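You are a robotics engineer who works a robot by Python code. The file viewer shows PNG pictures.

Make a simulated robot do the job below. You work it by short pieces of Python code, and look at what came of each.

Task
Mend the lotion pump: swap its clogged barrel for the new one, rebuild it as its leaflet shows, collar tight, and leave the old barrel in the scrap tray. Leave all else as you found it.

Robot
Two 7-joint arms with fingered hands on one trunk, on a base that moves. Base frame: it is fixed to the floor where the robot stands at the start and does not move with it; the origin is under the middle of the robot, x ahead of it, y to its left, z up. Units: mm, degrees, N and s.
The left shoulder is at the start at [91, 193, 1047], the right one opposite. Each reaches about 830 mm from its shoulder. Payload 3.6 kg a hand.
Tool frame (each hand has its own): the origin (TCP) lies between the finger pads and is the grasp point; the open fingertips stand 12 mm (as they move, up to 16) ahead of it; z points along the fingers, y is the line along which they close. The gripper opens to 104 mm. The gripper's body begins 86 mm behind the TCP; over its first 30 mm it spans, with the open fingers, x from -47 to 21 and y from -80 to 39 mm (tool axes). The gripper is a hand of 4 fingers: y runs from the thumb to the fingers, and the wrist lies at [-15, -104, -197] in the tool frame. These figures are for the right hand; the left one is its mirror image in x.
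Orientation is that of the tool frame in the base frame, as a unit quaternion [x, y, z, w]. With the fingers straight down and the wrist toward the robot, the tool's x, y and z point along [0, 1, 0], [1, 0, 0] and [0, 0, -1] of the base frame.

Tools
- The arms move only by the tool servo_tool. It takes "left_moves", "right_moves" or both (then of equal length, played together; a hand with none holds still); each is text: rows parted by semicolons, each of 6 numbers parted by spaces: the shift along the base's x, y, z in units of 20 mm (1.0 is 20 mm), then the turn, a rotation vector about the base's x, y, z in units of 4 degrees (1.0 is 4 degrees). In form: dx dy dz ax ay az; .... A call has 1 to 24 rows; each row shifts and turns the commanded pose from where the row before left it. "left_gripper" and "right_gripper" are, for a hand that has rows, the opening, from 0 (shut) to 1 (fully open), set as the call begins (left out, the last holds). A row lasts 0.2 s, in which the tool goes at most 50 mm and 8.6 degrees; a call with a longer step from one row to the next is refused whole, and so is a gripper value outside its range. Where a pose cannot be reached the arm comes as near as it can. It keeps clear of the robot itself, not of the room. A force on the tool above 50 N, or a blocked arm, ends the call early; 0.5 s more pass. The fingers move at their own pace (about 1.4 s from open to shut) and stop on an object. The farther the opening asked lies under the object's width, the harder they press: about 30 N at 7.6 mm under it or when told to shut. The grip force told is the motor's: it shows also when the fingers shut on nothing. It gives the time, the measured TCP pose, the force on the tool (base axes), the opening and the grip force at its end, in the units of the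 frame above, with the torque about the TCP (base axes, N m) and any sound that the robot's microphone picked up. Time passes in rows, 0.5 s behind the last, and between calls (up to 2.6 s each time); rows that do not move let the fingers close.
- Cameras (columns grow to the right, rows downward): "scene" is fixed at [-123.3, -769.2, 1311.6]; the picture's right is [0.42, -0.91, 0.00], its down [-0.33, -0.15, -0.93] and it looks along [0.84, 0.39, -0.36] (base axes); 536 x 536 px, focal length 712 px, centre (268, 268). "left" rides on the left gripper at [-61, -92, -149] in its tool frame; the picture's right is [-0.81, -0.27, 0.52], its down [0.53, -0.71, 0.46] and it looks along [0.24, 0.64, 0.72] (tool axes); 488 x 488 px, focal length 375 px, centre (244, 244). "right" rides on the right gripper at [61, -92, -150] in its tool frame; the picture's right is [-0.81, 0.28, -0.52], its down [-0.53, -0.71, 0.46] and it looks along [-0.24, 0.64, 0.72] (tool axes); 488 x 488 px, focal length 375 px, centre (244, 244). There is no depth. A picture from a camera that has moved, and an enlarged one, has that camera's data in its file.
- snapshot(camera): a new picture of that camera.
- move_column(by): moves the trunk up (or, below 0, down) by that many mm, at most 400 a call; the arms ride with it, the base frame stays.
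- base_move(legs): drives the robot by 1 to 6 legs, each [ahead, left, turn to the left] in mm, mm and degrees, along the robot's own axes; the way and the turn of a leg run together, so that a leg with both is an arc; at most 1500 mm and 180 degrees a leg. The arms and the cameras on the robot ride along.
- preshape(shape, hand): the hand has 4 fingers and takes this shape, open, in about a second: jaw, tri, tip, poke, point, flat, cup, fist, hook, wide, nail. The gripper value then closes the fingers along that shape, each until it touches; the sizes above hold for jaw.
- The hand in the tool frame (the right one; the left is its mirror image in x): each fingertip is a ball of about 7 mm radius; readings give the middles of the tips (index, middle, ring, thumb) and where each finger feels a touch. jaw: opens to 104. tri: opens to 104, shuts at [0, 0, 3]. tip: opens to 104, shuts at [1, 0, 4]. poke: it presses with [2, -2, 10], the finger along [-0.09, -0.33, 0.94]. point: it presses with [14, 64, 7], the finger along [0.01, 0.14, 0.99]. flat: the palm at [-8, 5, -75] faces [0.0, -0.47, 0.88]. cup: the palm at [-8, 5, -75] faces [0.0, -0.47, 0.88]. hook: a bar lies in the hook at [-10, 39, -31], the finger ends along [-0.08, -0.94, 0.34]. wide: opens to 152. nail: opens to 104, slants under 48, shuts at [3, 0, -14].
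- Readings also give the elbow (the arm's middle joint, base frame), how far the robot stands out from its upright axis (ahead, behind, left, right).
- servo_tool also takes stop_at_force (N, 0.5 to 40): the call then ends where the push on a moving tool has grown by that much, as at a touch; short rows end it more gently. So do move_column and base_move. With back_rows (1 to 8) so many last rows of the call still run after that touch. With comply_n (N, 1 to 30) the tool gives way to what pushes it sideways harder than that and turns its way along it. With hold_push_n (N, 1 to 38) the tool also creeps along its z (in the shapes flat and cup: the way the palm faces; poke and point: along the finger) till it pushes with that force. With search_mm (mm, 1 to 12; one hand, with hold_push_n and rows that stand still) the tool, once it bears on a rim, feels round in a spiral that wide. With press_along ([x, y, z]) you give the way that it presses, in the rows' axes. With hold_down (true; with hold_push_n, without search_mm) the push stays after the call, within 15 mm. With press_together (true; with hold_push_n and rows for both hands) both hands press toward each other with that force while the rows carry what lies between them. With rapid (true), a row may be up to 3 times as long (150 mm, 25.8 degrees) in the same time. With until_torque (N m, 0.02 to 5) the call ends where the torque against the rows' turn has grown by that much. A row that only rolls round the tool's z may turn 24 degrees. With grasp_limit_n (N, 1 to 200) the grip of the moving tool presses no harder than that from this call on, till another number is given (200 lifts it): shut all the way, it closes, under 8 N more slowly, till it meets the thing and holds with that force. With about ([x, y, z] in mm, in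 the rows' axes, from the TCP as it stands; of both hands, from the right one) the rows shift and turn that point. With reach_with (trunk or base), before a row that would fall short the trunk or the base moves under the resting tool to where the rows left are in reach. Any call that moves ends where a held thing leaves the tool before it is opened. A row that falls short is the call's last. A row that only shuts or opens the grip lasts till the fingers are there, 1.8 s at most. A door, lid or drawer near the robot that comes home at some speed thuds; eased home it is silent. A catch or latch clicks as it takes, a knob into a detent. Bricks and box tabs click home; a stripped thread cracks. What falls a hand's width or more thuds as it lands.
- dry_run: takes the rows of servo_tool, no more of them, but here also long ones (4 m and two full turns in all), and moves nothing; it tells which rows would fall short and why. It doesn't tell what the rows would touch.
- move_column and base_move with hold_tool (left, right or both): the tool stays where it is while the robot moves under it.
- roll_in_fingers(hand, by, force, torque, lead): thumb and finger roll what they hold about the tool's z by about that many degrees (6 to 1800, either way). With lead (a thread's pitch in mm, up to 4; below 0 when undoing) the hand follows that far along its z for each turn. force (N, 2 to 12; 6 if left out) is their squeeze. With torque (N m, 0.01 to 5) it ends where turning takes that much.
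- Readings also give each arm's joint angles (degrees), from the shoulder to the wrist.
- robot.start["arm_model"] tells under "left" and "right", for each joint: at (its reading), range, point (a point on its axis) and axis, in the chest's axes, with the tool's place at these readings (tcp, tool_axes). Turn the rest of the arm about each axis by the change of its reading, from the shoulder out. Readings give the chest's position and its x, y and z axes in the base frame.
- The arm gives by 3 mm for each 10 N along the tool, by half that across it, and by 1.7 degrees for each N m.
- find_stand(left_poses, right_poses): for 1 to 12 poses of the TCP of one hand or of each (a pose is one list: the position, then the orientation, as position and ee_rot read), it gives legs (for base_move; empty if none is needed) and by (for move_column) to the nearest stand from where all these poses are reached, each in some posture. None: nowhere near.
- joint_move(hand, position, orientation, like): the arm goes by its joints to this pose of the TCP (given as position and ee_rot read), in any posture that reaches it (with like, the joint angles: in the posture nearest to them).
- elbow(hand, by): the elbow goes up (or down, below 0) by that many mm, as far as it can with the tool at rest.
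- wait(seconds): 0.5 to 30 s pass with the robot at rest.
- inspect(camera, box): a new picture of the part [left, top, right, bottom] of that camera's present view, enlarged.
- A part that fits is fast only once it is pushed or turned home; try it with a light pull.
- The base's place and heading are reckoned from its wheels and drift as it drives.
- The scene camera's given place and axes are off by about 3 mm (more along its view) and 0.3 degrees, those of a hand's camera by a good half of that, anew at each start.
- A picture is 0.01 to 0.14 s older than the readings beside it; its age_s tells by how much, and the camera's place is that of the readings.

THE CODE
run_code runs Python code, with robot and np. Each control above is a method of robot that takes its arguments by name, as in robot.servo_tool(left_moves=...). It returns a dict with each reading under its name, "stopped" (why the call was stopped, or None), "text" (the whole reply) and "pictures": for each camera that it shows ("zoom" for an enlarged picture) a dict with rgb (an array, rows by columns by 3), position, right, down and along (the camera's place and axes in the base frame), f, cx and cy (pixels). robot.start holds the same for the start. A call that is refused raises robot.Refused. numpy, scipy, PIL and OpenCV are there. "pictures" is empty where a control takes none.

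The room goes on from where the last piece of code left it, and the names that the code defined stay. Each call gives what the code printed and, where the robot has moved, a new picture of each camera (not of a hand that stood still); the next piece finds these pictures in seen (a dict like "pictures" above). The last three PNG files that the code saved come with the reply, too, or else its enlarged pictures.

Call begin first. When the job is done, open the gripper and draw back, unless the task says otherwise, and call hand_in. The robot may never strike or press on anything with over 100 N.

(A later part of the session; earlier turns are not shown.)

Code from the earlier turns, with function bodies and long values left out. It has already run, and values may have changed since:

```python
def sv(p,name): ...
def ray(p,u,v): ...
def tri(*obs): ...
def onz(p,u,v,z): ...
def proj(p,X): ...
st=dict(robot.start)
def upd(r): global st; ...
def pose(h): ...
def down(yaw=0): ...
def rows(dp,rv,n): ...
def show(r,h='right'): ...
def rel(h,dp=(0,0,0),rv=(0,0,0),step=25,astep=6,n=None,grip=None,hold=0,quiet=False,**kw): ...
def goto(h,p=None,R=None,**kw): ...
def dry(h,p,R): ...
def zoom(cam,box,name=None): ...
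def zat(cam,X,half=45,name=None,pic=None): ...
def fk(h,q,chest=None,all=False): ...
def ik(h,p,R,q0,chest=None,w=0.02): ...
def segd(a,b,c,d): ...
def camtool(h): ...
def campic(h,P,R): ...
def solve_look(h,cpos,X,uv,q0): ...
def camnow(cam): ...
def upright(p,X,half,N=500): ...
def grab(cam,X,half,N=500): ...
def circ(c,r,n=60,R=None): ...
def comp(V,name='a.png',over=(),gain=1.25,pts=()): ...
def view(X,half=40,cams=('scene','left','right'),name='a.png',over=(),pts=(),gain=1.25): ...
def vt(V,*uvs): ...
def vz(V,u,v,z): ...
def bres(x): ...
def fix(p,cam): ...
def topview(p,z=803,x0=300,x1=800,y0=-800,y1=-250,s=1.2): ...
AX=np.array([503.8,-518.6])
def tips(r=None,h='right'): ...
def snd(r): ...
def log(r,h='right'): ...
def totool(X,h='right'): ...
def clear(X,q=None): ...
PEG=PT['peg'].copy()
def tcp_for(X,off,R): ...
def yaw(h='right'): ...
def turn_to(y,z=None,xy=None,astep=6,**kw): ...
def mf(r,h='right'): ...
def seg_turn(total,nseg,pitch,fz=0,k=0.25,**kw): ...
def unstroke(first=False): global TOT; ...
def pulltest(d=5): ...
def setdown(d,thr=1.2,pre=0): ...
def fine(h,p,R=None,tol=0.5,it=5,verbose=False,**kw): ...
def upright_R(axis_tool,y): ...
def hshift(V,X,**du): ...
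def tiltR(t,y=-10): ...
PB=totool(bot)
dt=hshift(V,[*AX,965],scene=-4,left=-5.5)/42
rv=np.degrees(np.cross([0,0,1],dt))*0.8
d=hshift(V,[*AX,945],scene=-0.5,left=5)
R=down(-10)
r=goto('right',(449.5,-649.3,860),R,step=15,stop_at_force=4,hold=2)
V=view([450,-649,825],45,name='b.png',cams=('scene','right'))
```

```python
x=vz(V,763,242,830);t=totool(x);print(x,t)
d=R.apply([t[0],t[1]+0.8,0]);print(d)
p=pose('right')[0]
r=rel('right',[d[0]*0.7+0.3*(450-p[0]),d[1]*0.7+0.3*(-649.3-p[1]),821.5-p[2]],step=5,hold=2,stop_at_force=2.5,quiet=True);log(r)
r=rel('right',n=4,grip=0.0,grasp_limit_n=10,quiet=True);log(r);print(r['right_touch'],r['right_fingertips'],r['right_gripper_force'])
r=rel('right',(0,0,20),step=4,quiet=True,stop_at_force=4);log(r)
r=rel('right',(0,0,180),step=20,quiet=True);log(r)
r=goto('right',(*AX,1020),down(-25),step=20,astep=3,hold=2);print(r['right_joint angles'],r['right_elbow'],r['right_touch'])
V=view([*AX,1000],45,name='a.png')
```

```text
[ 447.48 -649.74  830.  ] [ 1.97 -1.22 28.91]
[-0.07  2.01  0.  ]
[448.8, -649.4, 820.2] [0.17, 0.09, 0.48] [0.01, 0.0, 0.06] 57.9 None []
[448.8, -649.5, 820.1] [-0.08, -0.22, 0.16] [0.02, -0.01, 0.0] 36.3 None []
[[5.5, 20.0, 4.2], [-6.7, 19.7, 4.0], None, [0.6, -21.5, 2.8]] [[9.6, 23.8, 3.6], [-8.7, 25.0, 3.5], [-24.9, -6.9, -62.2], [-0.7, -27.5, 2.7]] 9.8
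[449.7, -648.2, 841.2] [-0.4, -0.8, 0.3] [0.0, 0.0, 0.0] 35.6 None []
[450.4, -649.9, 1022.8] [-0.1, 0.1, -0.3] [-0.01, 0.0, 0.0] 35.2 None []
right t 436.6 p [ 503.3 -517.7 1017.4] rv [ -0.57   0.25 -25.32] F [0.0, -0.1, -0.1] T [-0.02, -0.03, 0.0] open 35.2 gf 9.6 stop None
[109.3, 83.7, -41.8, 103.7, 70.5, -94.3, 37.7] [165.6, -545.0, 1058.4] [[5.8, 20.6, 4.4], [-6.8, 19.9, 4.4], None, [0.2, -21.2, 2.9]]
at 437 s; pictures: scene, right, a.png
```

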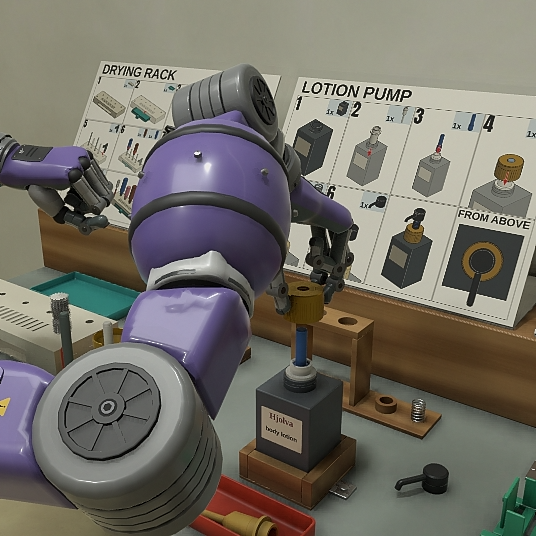

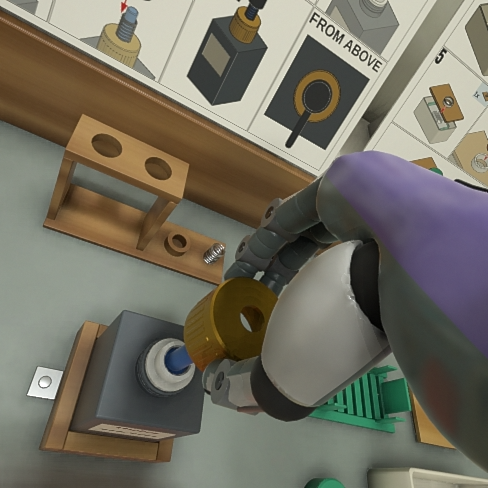

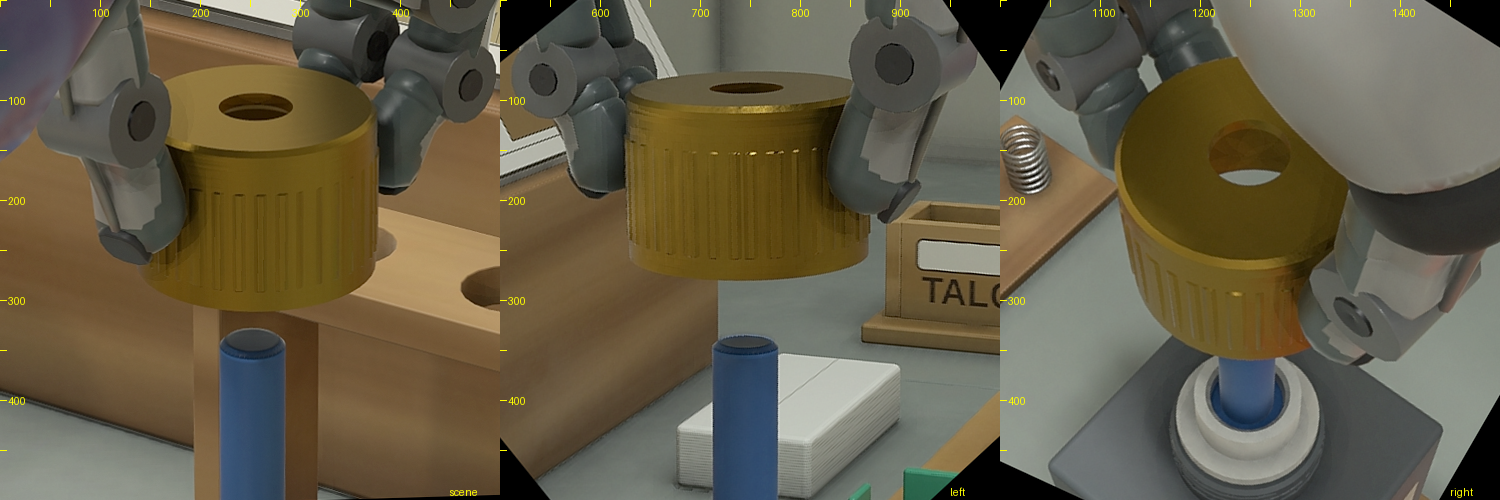

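```python
d=hshift(V,[*AX,1000],scene=-3,left=-1.5);print(d)
r=rel('right',d+[0,0,-35],step=3,hold=2,stop_at_force=2,quiet=True);log(r)
V=view([*AX,972],40,name='a.png')
```

```text
[0.16 0.65 0.  ]
[504.0, -517.8, 983.8] [-0.2, -0.42, -0.72] [0.01, 0.01, 0.03] 35.2 None []
at 440 s; pictures: scene, right, a.png
```

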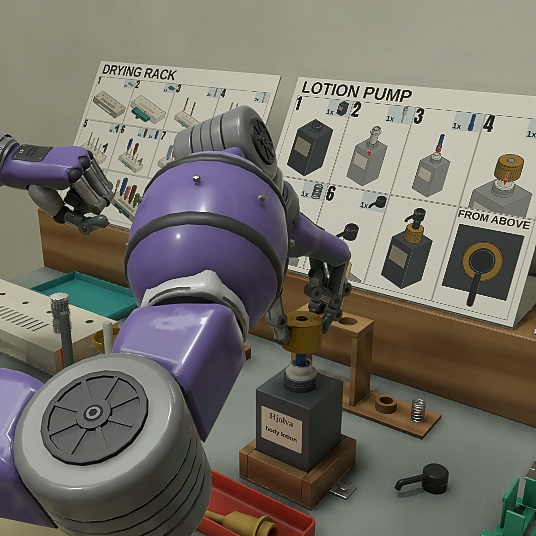

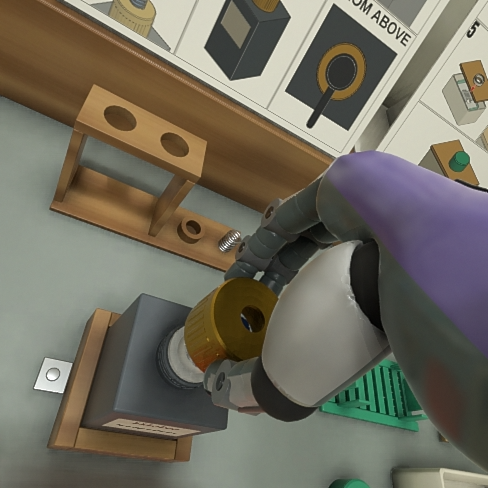

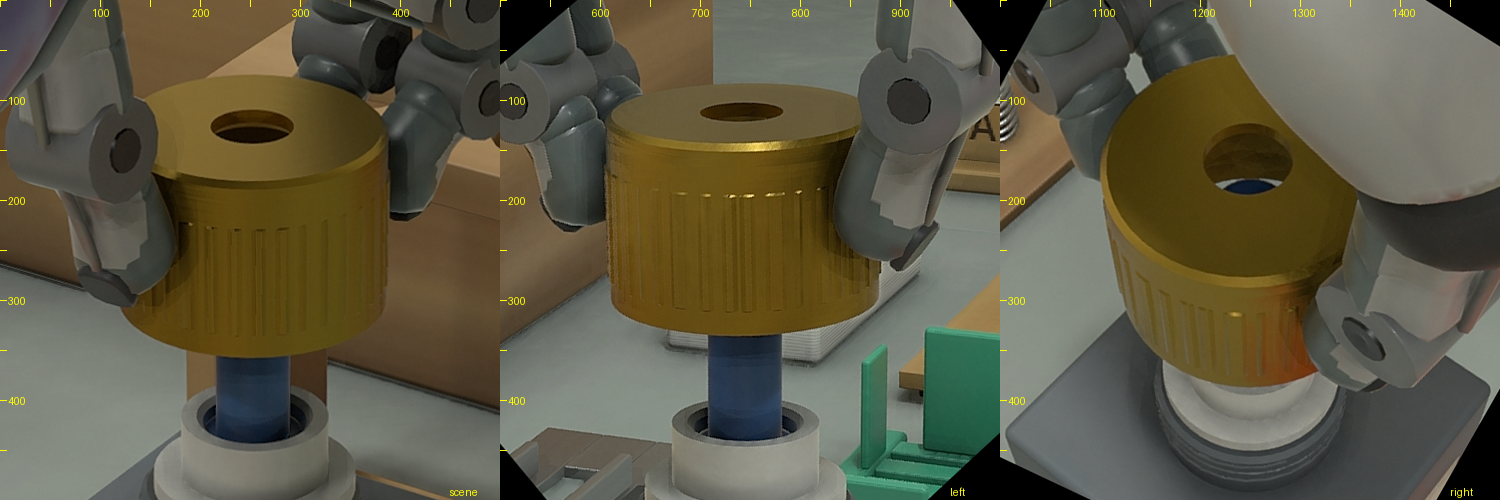

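```python
d=hshift(V,[*AX,985],scene=1,left=3);print(d)
r=rel('right',d,n=1,hold=1,quiet=True)
r=rel('right',(0,0,-20),step=1,hold=2,stop_at_force=2,quiet=True);log(r)
V=view([*AX,955],40,name='a.png')
if not r['stopped']:
    r=rel('right',(0,0,-12),step=1.5,hold=2,stop_at_force=2,quiet=True);log(r)
    V=view([*AX,945],40,name='b.png')
```

```text
[-0.42 -0.34  0.  ]
[503.5, -516.7, 964.7] [-0.24, -0.55, -0.06] [0.01, -0.03, -0.05] 35.0 None []
[503.9, -516.7, 952.9] [-0.18, -0.05, -0.57] [-0.01, -0.02, -0.01] 35.1 None []
at 447 s; pictures: scene, right, a.png, b.png
```

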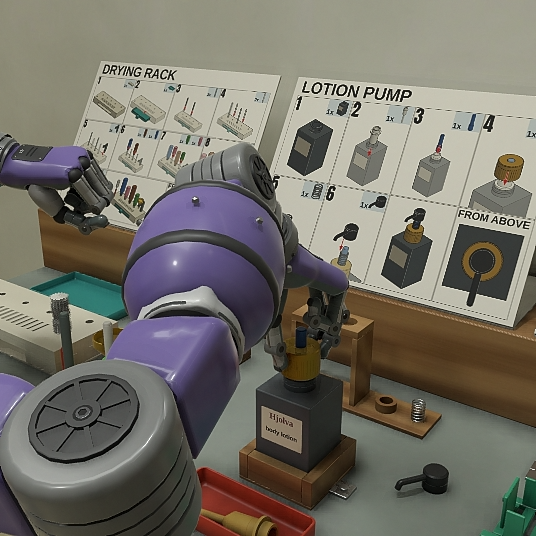

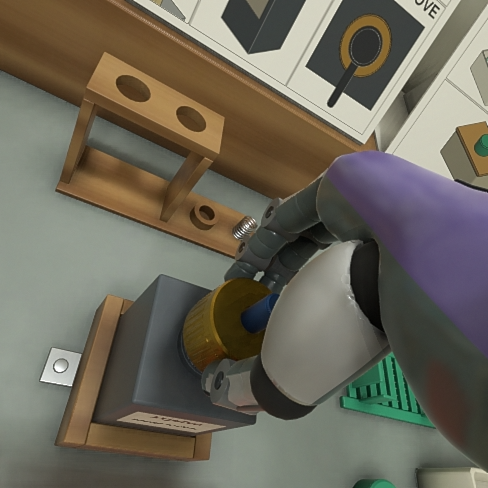

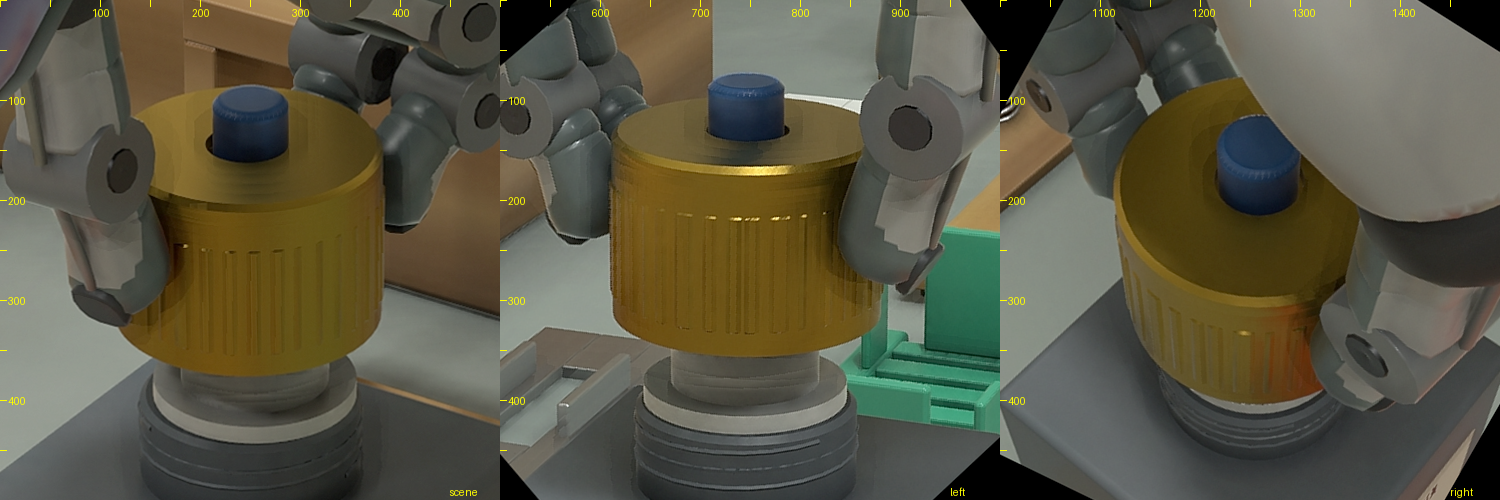

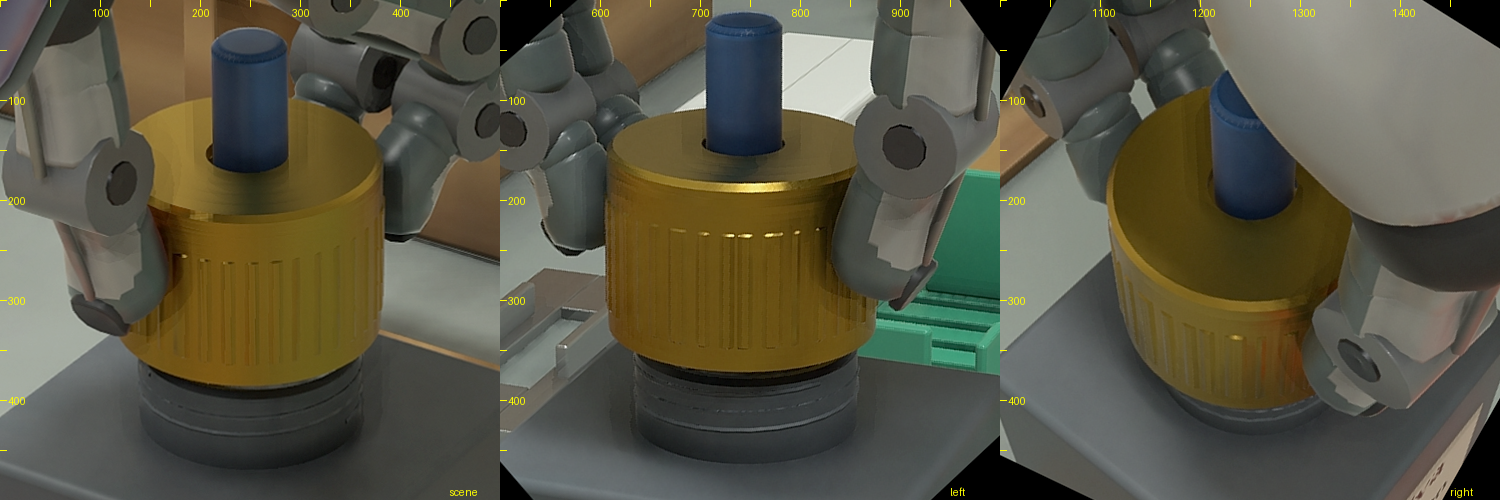

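```python
d=hshift(V,[*AX,945],scene=2.5,left=4);print(d)
r=rel('right',d,n=1,hold=1,quiet=True)
r=rel('right',(0,0,-16),step=1,stop_at_force=2.5,quiet=True);log(r)
r=upd(robot.wait(seconds=0.6));log(r)
V=view([*AX,940],55,name='a.png')
```

```text
[-0.54 -0.64  0.  ]
[503.6, -516.6, 942.1] [0.8, 1.0, -0.3] [0.0, 0.0, 0.04] 34.4 stopped in row 12 (right hand): the force on the tool changed by as much as was asked; the commanded pose now lies on the row's line, as far along as the tool got []
[503.5, -517.0, 942.1] [0.93, 1.82, -0.25] [0.03, -0.01, -0.01] 34.4 None []
at 451 s; pictures: scene, right, a.png
```

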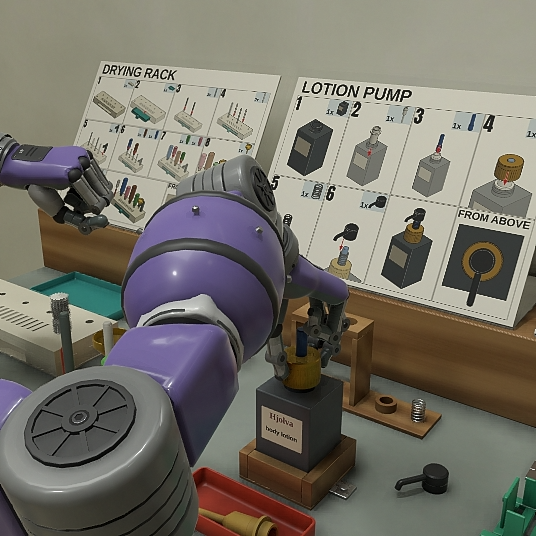

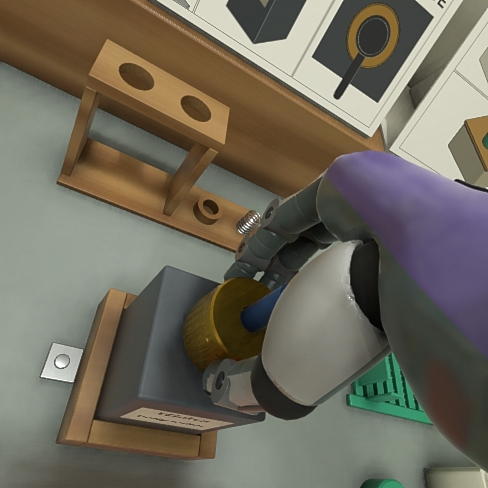

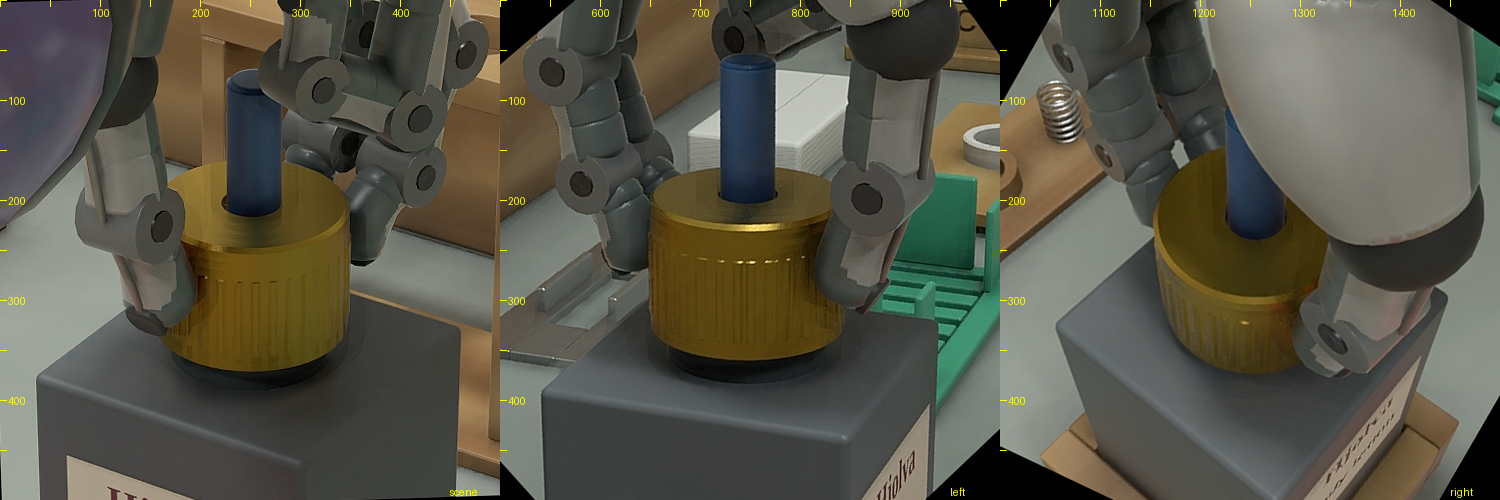

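```python
r=rel('right',(0.2,0.4,-0.7),n=1,hold=3,quiet=True);log(r)
y0=yaw();r=seg_turn(-30,2,3,fz=1.2,until_torque=0.2);TIN=y0-yaw();print('TIN',TIN)
def instroke(ut=0.2,force=10,total=-90,nseg=3):
    global TIN
    zg=max(936.0,942-TIN/360*3)
    r=rel('right',n=2,grip=0.55,quiet=True)
    r=turn_to(35,zg,astep=8)
    fine('right',(*AX,zg),down(35),tol=1.0,it=1)
    r=rel('right',n=2,grip=0.0,grasp_limit_n=force,quiet=True);log(r);y0=yaw()
    r=rel('right',(0,0,-0.5),n=1,hold=1,quiet=True)
    r=seg_turn(total,nseg,3,fz=1.0,until_torque=ut);TIN+=y0-yaw();print('TIN',TIN)
    return r
r=instroke()
V=view([*AX,940],55,name='a.png')
```

```text
[503.5, -517.1, 941.9] [0.66, 1.19, 0.02] [-0.02, -0.02, 0.0] 35.2 None []
   y -40 [503.8, -516.7, 941.8] [0.44, 0.58, -0.13] [-0.03, -0.02, 0.04] 35.4 None []
   y -55 [504.1, -518.1, 942.3] [-1.35, -0.43, -0.49] [0.02, 0.02, 0.0] 35.5 None []
TIN 29.814658782433852
right t 459.9 p [ 504.6 -519.2  940.7] rv [-0.08 -0.25 34.82] F [0.2, -0.7, 0.4] T [0.01, 0.01, 0.0] open 57.2 gf 0.1 stop None
[504.8, -518.9, 940.6] [0.23, 0.15, -0.13] [0.02, -0.01, 0.02] 36.0 None []
   y 5 [503.1, -519.6, 940.8] [0.05, -0.88, 0.32] [0.0, 0.03, 0.02] 36.1 None []
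   y -25 [502.3, -519.9, 940.1] [-1.63, -2.86, 1.37] [0.0, -0.01, 0.02] 34.1 None []
   y -56 [502.9, -520.1, 940.3] [-2.99, -2.38, 0.1] [-0.03, -0.03, 0.05] 34.4 None []
TIN 120.30181537162046
at 467 s; pictures: scene, right, a.png
```

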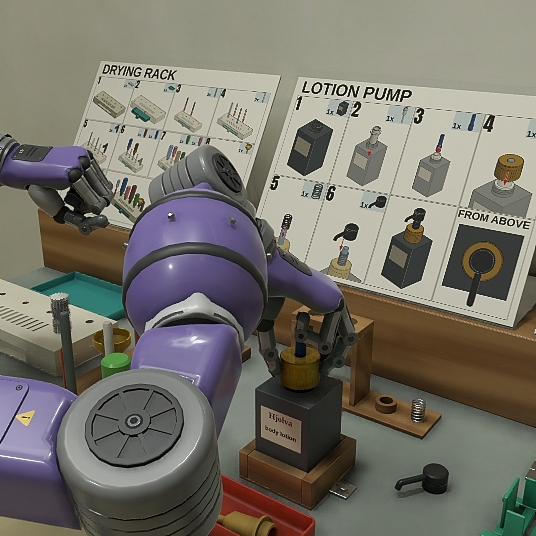

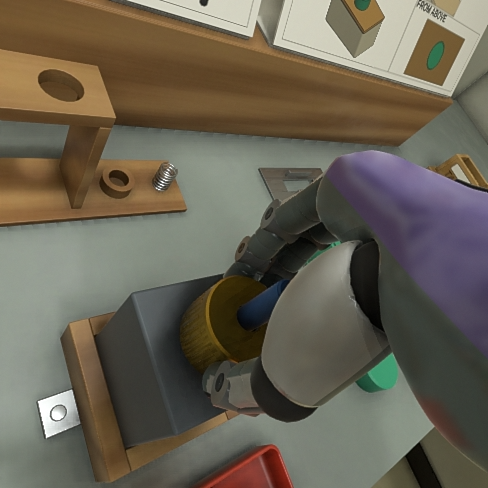

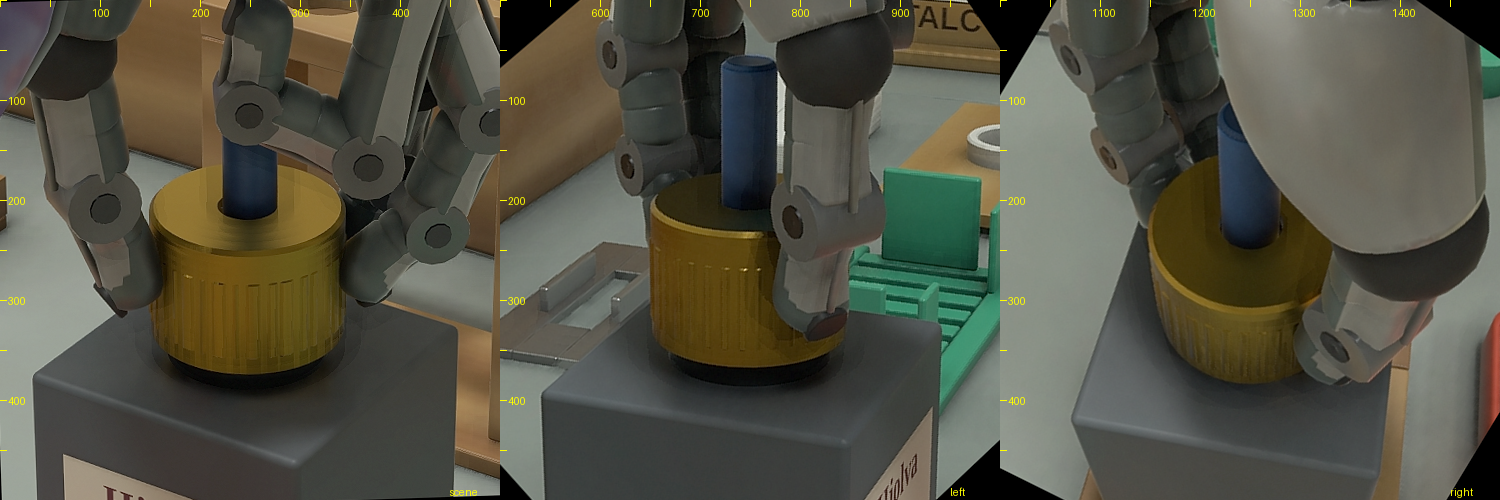

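```python
def gcenter():
    t=np.array([st['right_fingertips'][i][:2] for i in (0,1,3)],float)
    m=(t[0]+t[1])/2;w=np.linalg.norm(t[0]-t[1])/2;L=m[1]-t[2][1]
    rad=(L*L+w*w)/(2*L)
    return np.array([0.5*(m[0]+t[2][0]),t[2][1]+rad,0])
def seg_turn(total,nseg,pitch,fz=0,k=0.4,astep=6,**kw):
    corr=np.zeros(3)
    for j in range(nseg):
        p,R=pose('right');off=0.35*np.array([AX[0]-p[0],AX[1]-p[1],0])+0.65*R.apply(gcenter())
        a=total/nseg
        r=rel('right',corr+[0,0,pitch*a/360],(0,0,a),astep=astep,hold=3,quiet=True,about=list(np.clip(off,-2.5,2.5)),**kw)
        print('   y %.0f'%yaw(),end=' ');log(r)
        if r['stopped']:break
        f=mf(r);corr=np.clip(k*(f-np.array([0,0,fz])),-1.2,1.2)
    return r
for i in range(5):
    r=instroke(nseg=4)
    if r['stopped']:break
print(st['right_joint angles'],st['right_elbow'])
V=view([*AX,940],55,name='a.png')
```

```text
right t 472.2 p [ 503.5 -520.9  941.5] rv [ 0.25 -0.08 34.97] F [0.5, -0.4, -0.6] T [0.04, 0.0, 0.03] open 57.5 gf 0.1 stop None
[503.6, -520.9, 941.3] [1.08, 0.5, 0.02] [0.02, 0.01, -0.01] 34.6 None []
   y 12 [503.9, -520.9, 941.7] [0.78, -0.26, 0.86] [-0.02, -0.03, 0.03] 34.3 None []
   y -10 [503.3, -521.4, 941.3] [-2.71, -0.77, 0.02] [0.01, 0.01, 0.04] 33.3 None []
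   y -33 [503.5, -521.3, 940.8] [-2.45, -0.04, 0.07] [-0.03, 0.02, 0.03] 34.1 None []
   y -55 [501.0, -520.5, 940.4] [-1.93, 1.58, -0.2] [0.03, 0.01, 0.04] 33.9 None []
TIN 210.72464988982125
right t 485.7 p [ 504.1 -518.3  939.5] rv [ 0.   -0.33 35.38] F [-0.7, -0.5, -0.1] T [-0.01, -0.02, 0.0] open 58.2 gf 0.1 stop None
[503.8, -518.2, 939.6] [0.64, 0.51, 0.29] [-0.03, -0.03, 0.04] 34.3 None []
   y 13 [504.6, -517.9, 938.4] [1.42, 0.05, 0.12] [-0.02, 0.01, 0.02] 34.0 None []
   y -10 [505.7, -519.2, 939.9] [-1.07, -0.77, 0.53] [0.01, 0.0, 0.03] 33.4 None []
   y -32 [504.1, -521.3, 938.2] [-2.8, 0.49, 2.59] [-0.02, 0.04, 0.06] 33.4 None []
   y -55 [503.0, -521.5, 939.8] [-0.89, -0.17, 0.2] [-0.02, -0.02, 0.03] 33.3 None []
TIN 300.78824543891847
right t 499.8 p [ 503.4 -519.2  939.6] rv [-0.16  0.   35.23] F [0.9, -1.2, -0.2] T [0.0, 0.02, 0.01] open 58.0 gf 0.1 stop None
[503.8, -518.8, 939.2] [0.72, 0.43, 0.12] [0.04, -0.01, 0.03] 35.9 None []
   y 13 [504.2, -519.4, 938.9] [-0.04, 0.57, -0.08] [0.02, -0.04, 0.01] 34.8 None []
   y -10 [504.3, -519.1, 938.2] [-0.71, 0.76, 0.1] [0.01, -0.01, 0.05] 34.9 None []
   y -32 [503.8, -519.3, 938.1] [-0.85, 0.13, -0.06] [0.0, -0.01, 0.04] 35.0 None []
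   y -55 [501.9, -519.6, 937.7] [-1.2, -0.66, 2.47] [0.01, 0.0, 0.03] 35.1 None []
TIN 390.74283057265575
right t 513.4 p [ 503.8 -518.9  938. ] rv [-0.25 -0.08 34.82] F [-0.2, 0.7, 0.7] T [0.0, 0.0, 0.01] open 56.4 gf 0.0 stop None
[503.7, -519.1, 937.9] [-0.08, 0.18, 0.05] [0.02, -0.01, 0.05] 37.1 None []
   y 12 [502.1, -518.9, 937.9] [0.01, -0.88, 0.62] [-0.02, -0.02, 0.0] 37.2 None []
   y -10 [502.1, -519.4, 937.9] [-3.41, -0.77, 0.25] [0.01, 0.07, 0.07] 35.8 None []
   y -32 [502.3, -519.0, 937.9] [-1.42, -0.34, 1.68] [0.04, -0.04, -0.04] 36.3 None []
   y -55 [503.0, -518.8, 936.9] [-2.76, -0.6, -0.17] [0.01, 0.0, 0.03] 36.7 None []
TIN 480.4486926662729
right t 527.1 p [ 502.7 -519.1  937.7] rv [ 0.16  0.16 34.56] F [0.3, 0.3, -0.3] T [-0.01, 0.01, 0.0] open 56.6 gf 0.1 stop None
[502.7, -519.1, 937.4] [0.13, 0.08, 0.14] [0.02, -0.03, -0.02] 38.6 None []
   y 12 [502.4, -519.1, 937.8] [0.02, -0.83, 0.02] [-0.01, 0.02, 0.04] 37.1 None []
   y -10 [501.8, -519.5, 937.5] [-2.03, -1.67, 0.31] [-0.02, -0.04, 0.05] 36.2 None []
   y -33 [502.2, -520.4, 937.4] [-2.8, -0.17, -0.12] [-0.04, 0.0, 0.03] 36.2 None []
   y -55 [500.8, -518.9, 937.6] [-2.28, -0.18, 0.57] [0.01, 0.02, 0.06] 36.2 None []
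TIN 570.2076199462394
[80.3, 77.5, -23.3, 110.9, 51.5, -105.3, 70.0] [182.7, -542.7, 1017.2]
at 536 s; pictures: scene, right, a.png
```

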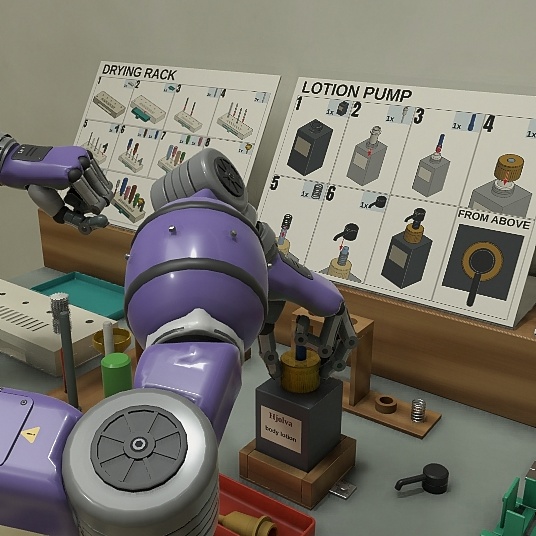

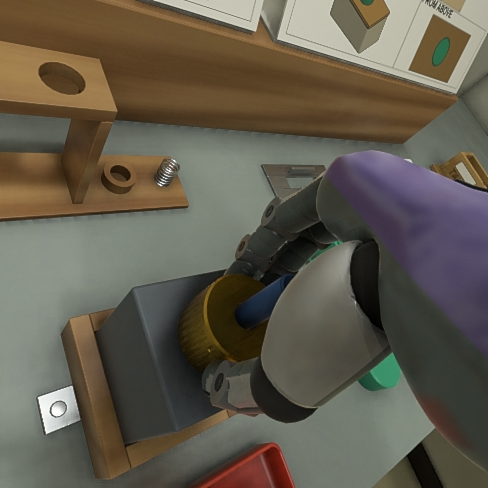

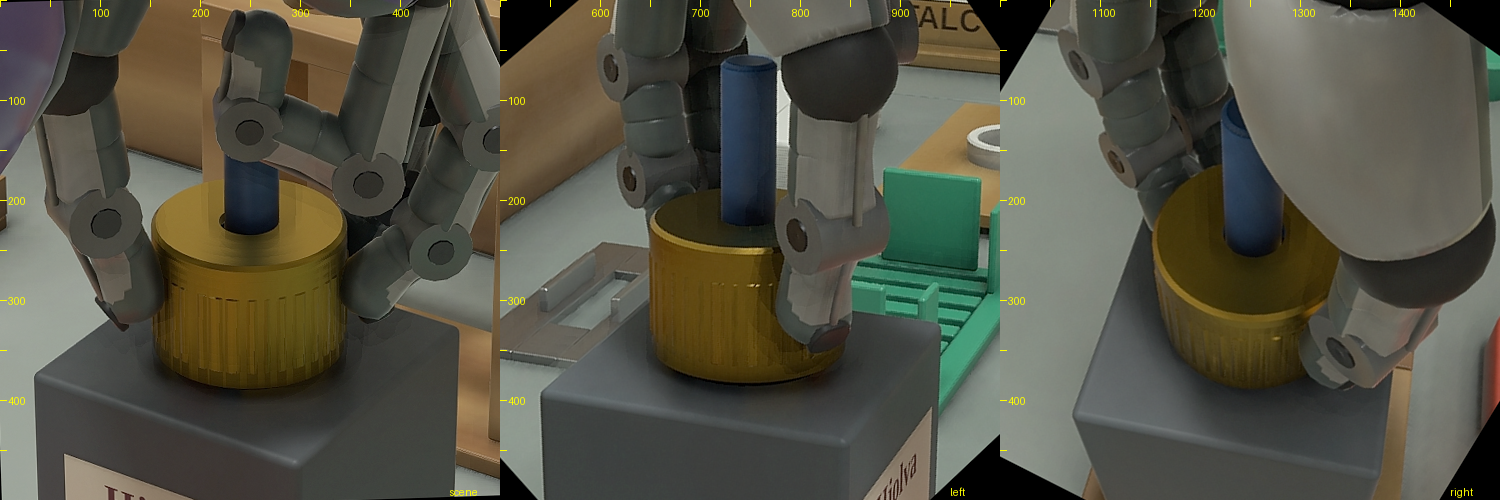

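```python
r=instroke(nseg=4,ut=0.15)
r=rel('right',n=2,grip=0.55,quiet=True)
r=turn_to(30,936,astep=8)
fine('right',(*AX,936),down(30),tol=1.0,it=1)
r=rel('right',n=2,grip=0.0,grasp_limit_n=25,quiet=True);log(r);y0=yaw();print(gcenter())
corr=np.zeros(3)
for i in range(21):
    p,R=pose('right')
    r=rel('right',corr+[0,0,-0.03],(0,0,-4),n=1,hold=3,quiet=True,about=list(R.apply(gcenter())));print('%.1f'%(TIN+y0-yaw()),end=' ');log(r)
    corr=np.clip(0.15*(mf(r)-[0,0,0.5]),-.5,.5)
    if r['stopped'] or abs(r['right_ft_torque'][2])>0.2:break
V=view([*AX,940],55,name='a.png')
```

```text
right t 541.9 p [ 503.5 -518.3  937.2] rv [-0.41 -0.08 34.82] F [-0.3, -0.1, -0.2] T [0.0, 0.02, -0.02] open 56.7 gf 0.1 stop None
[503.5, -518.4, 936.9] [0.23, 0.23, 0.18] [0.01, 0.03, -0.01] 36.5 None []
   y 13 [503.4, -518.6, 936.9] [-0.34, 0.65, -0.25] [-0.02, 0.02, 0.02] 35.5 None []
   y -10 [505.0, -519.0, 936.7] [-0.56, -0.57, 0.87] [0.02, -0.01, 0.05] 34.4 None []
   y -33 [502.9, -519.6, 936.1] [-0.75, 0.05, 2.46] [-0.02, -0.05, -0.02] 34.6 None []
   y -55 [502.8, -518.8, 936.1] [-0.47, 0.01, 0.18] [-0.01, 0.01, 0.04] 33.9 None []
TIN 660.1134601850778
right t 554.6 p [ 504.2 -519.4  935.9] rv [ 0.16 -0.49 30.1 ] F [1.1, -0.4, -0.2] T [0.02, 0.01, 0.0] open 57.2 gf 0.0 stop None
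[504.5, -518.6, 935.0] [0.26, 0.07, 0.18] [0.0, -0.03, -0.03] 34.5 None []
[-0.1  -0.37  0.  ]
664.3 [504.0, -518.7, 935.0] [1.97, 0.49, 0.38] [0.04, -0.02, 0.04] 31.7 None []
668.3 [504.4, -518.6, 935.2] [0.49, 0.43, -0.17] [0.05, 0.0, 0.05] 33.2 None []
672.3 [504.6, -519.0, 935.3] [-0.18, 1.35, -1.04] [0.04, 0.03, -0.01] 32.9 None []
676.1 [504.5, -518.8, 935.2] [-0.58, 1.24, 0.17] [0.04, 0.04, 0.02] 33.0 None []
680.1 [504.4, -518.6, 935.1] [-0.38, 0.57, -0.03] [0.02, 0.05, 0.05] 32.8 None []
684.2 [504.3, -518.8, 934.8] [-0.54, 0.06, 0.25] [-0.01, -0.02, 0.05] 33.1 None []
688.4 [504.1, -518.8, 934.9] [-0.13, -0.73, 0.09] [0.02, -0.01, 0.05] 33.1 None []
692.3 [502.3, -519.8, 934.9] [-1.29, 1.57, 0.2] [-0.02, 0.02, 0.04] 32.2 None []
696.6 [502.0, -519.8, 934.9] [-0.28, 0.55, 0.05] [0.01, -0.03, 0.0] 32.6 None []
700.5 [502.1, -519.6, 934.7] [-1.25, -0.16, -0.03] [0.02, -0.01, 0.01] 33.1 None []
704.3 [501.9, -519.4, 934.7] [-1.21, -0.84, 0.59] [-0.04, -0.05, -0.02] 32.5 None []
708.2 [503.3, -520.6, 934.8] [-0.96, 0.13, 0.31] [0.01, -0.03, 0.04] 32.1 None []
712.4 [503.0, -520.4, 934.8] [-0.48, 0.55, 0.16] [0.01, 0.0, 0.1] 31.8 None []
716.4 [503.0, -520.4, 934.7] [-0.4, 0.63, 0.03] [0.03, 0.02, 0.11] 31.5 None []
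720.5 [502.8, -518.7, 934.7] [-0.25, 0.06, 2.25] [0.02, 0.02, 0.17] 31.5 None []
724.2 [503.0, -518.8, 934.7] [-1.39, 1.41, 2.65] [0.02, 0.02, 0.22] 31.0 None []
at 573 s; pictures: scene, right, a.png
```

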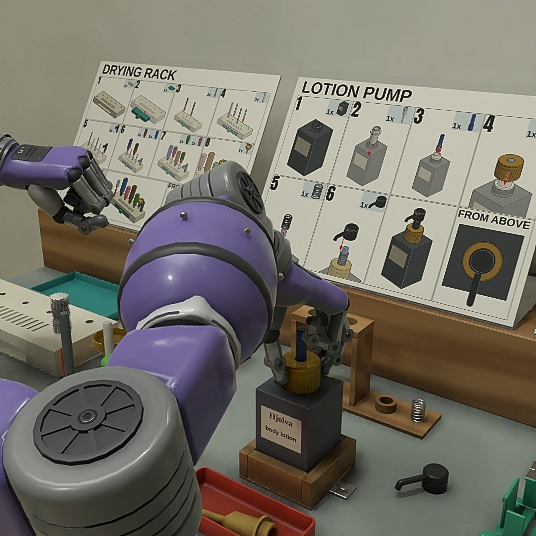

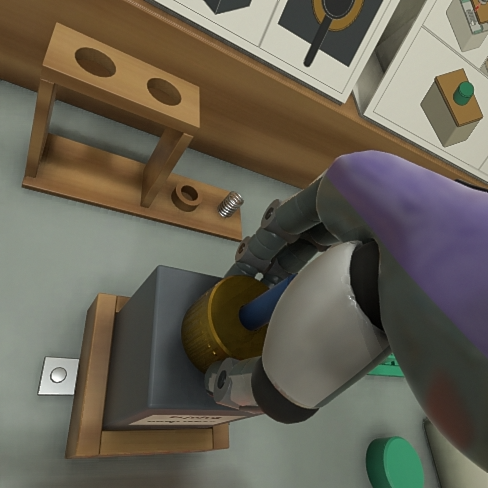

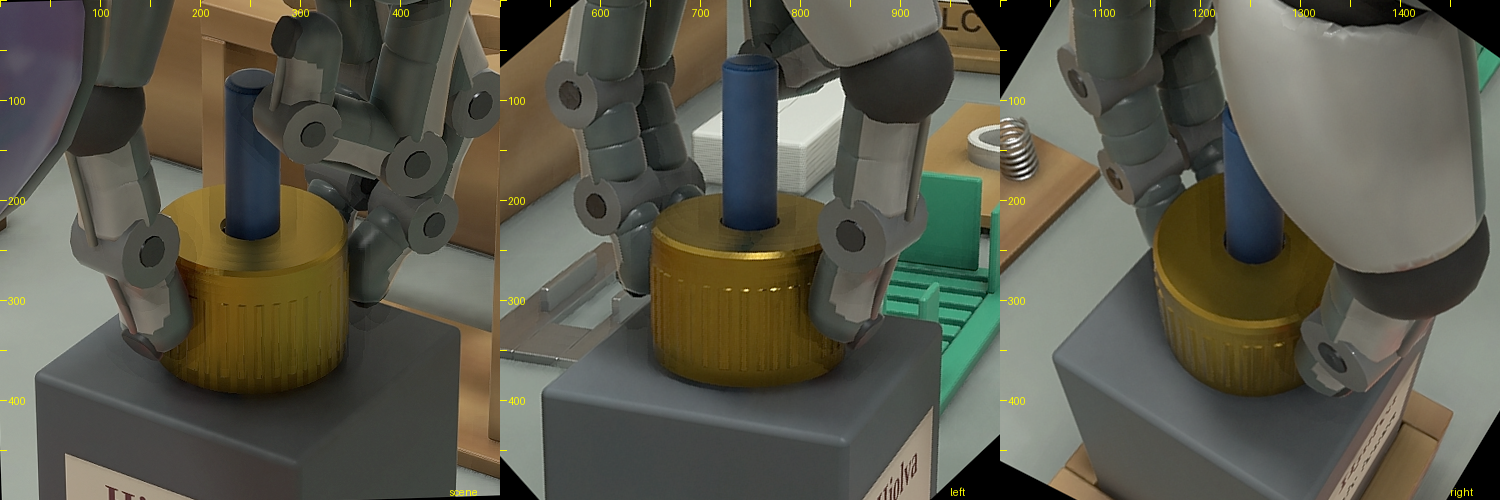

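```python
hist=[]
for i in range(9):
    p,R=pose('right')
    r=rel('right',corr,(0,0,-2.5),n=1,hold=3,quiet=True,about=list(R.apply(gcenter())));print('%.1f'%(TIN+y0-yaw()),end=' ');log(r)
    corr=np.clip(0.12*(mf(r)-[0,0,0.5]),-.4,.4);hist.append(r['right_ft_torque'][2])
    if r['stopped'] or abs(r['right_ft_torque'][2])>0.42 or snd(r):break
print(r['right_touch'],r['right_fingertips'],r['right_gripper_force'])
V=view([*AX,940],55,name='a.png')
```

```text
726.5 [502.8, -518.8, 934.9] [-0.43, -0.04, 0.29] [0.0, 0.02, 0.22] 31.0 None []
729.1 [502.7, -518.8, 934.9] [-0.9, 0.02, 0.17] [-0.06, 0.0, 0.26] 31.0 None []
731.5 [502.6, -518.9, 934.8] [-1.84, -0.13, 0.49] [-0.03, 0.0, 0.28] 30.9 None []
733.8 [502.6, -518.9, 934.7] [-1.8, 0.2, 0.38] [0.01, 0.01, 0.31] 30.9 None []
736.4 [503.2, -520.2, 936.0] [-1.62, 0.79, 1.05] [0.01, -0.02, 0.31] 31.0 None []
738.7 [503.5, -519.8, 936.1] [-0.68, -0.2, 0.44] [-0.04, -0.03, 0.32] 30.2 None []
741.1 [503.5, -519.8, 936.2] [-0.5, -0.34, 0.12] [0.01, -0.04, 0.39] 30.2 None []
743.7 [503.3, -520.1, 936.1] [0.21, -0.11, 0.14] [-0.03, -0.04, 0.49] 30.6 None []
[[6.5, 19.5, 4.3], [-6.9, 19.6, 4.4], None, [-1.4, -21.4, 1.5]] [[8.5, 24.2, 4.1], [-7.8, 23.2, 3.3], [-26.0, -4.2, -66.3], [-2.7, -25.8, 2.0]] 24.7
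at 580 s; pictures: scene, right, a.png
```

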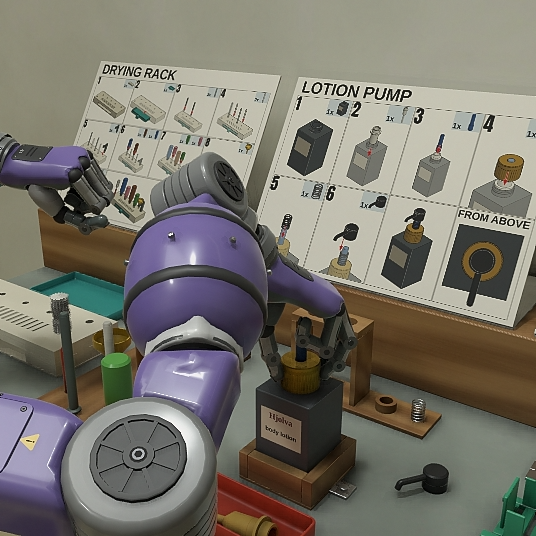

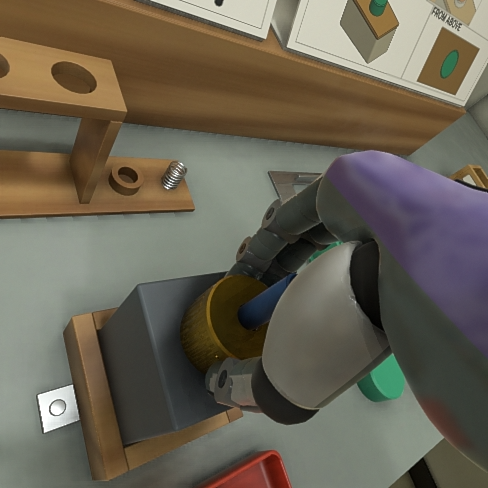

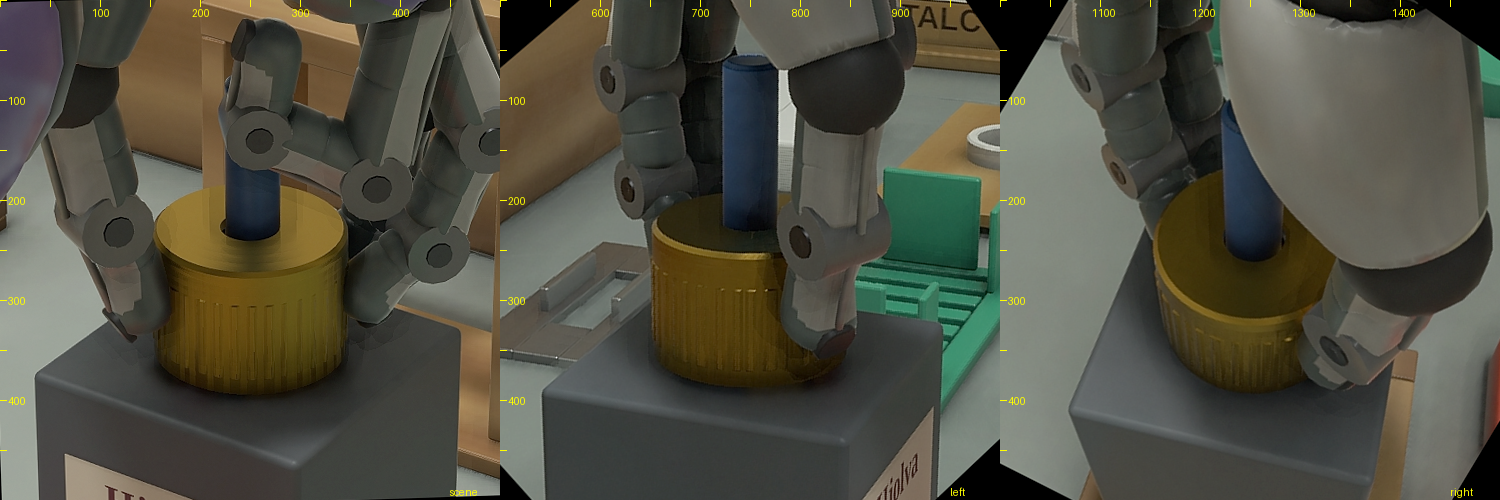

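```python
r=rel('right',rv=(0,0,1.5),n=1,hold=1,quiet=True);log(r)
r=rel('right',n=3,grip=0.58,quiet=True);log(r)
r=rel('right',(0,0,75),step=10,quiet=True,stop_at_force=4,hold=1);log(r)
VT2=view([*AX,950],55,name='a.png')
R=down(-10)
r=goto('right',(560,-570,1030),R,grip=0.3)
r=goto('right',(658,-619,960),R,hold=1);print(r['right_joint angles'],r['right_elbow'])
r=upd(robot.elbow(hand='right',by=float(max(10,1130-r['right_elbow'][2]))));print(r['right_joint angles'],r['right_elbow'])
r=goto('right',(659.3,-618.5,862),R,step=10,stop_at_force=4,hold=2);print(r['right_joint angles'],clear([*AX,982]))
V=view([PEG[0],PEG[1],828],35,name='b.png')
```

```text
[503.2, -520.2, 936.1] [0.3, -0.9, -0.3] [-0.02, -0.06, 0.43] 30.8 None []
[501.3, -520.3, 933.2] [-0.22, -0.31, -0.01] [-0.01, 0.0, 0.0] 59.7 None []
[500.9, -519.5, 1010.8] [-0.5, 0.6, -0.2] [-0.05, -0.04, -0.02] 59.7 None []
right t 587.7 p [ 560.2 -568.8 1029.6] rv [ 0.24  0.08 -9.82] F [0.1, -1.2, -0.1] T [0.0, 0.01, 0.02] open 28.1 gf 0.1 stop None
right t 589.6 p [ 656.5 -619.9  959.6] rv [ -0.08   0.08 -10.39] F [0.4, 0.0, 0.1] T [0.03, 0.01, 0.0] open 28.1 gf 0.0 stop None
[121.0, 50.2, -32.9, 34.3, 51.6, -79.2, -17.1] [323.0, -468.4, 1058.0]
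[151.0, 54.0, -125.5, 34.7, 118.9, -58.3, -15.1] [299.7, -476.7, 1128.1]
right t 596.4 p [ 661.7 -619.3  860.2] rv [ 0.    0.   -9.98] F [-0.1, -0.1, 0.1] T [0.0, -0.02, -0.02] open 28.1 gf 0.0 stop None
[140.1, 57.7, -121.4, 40.2, 118.3, -47.7, -14.5] {'ball': 38, 'wrist': 84, 'w2': 92, 'cam': 57, 'el': array([ 297., -489., 1078.])}
at 596 s; pictures: scene, right, a.png, b.png
```

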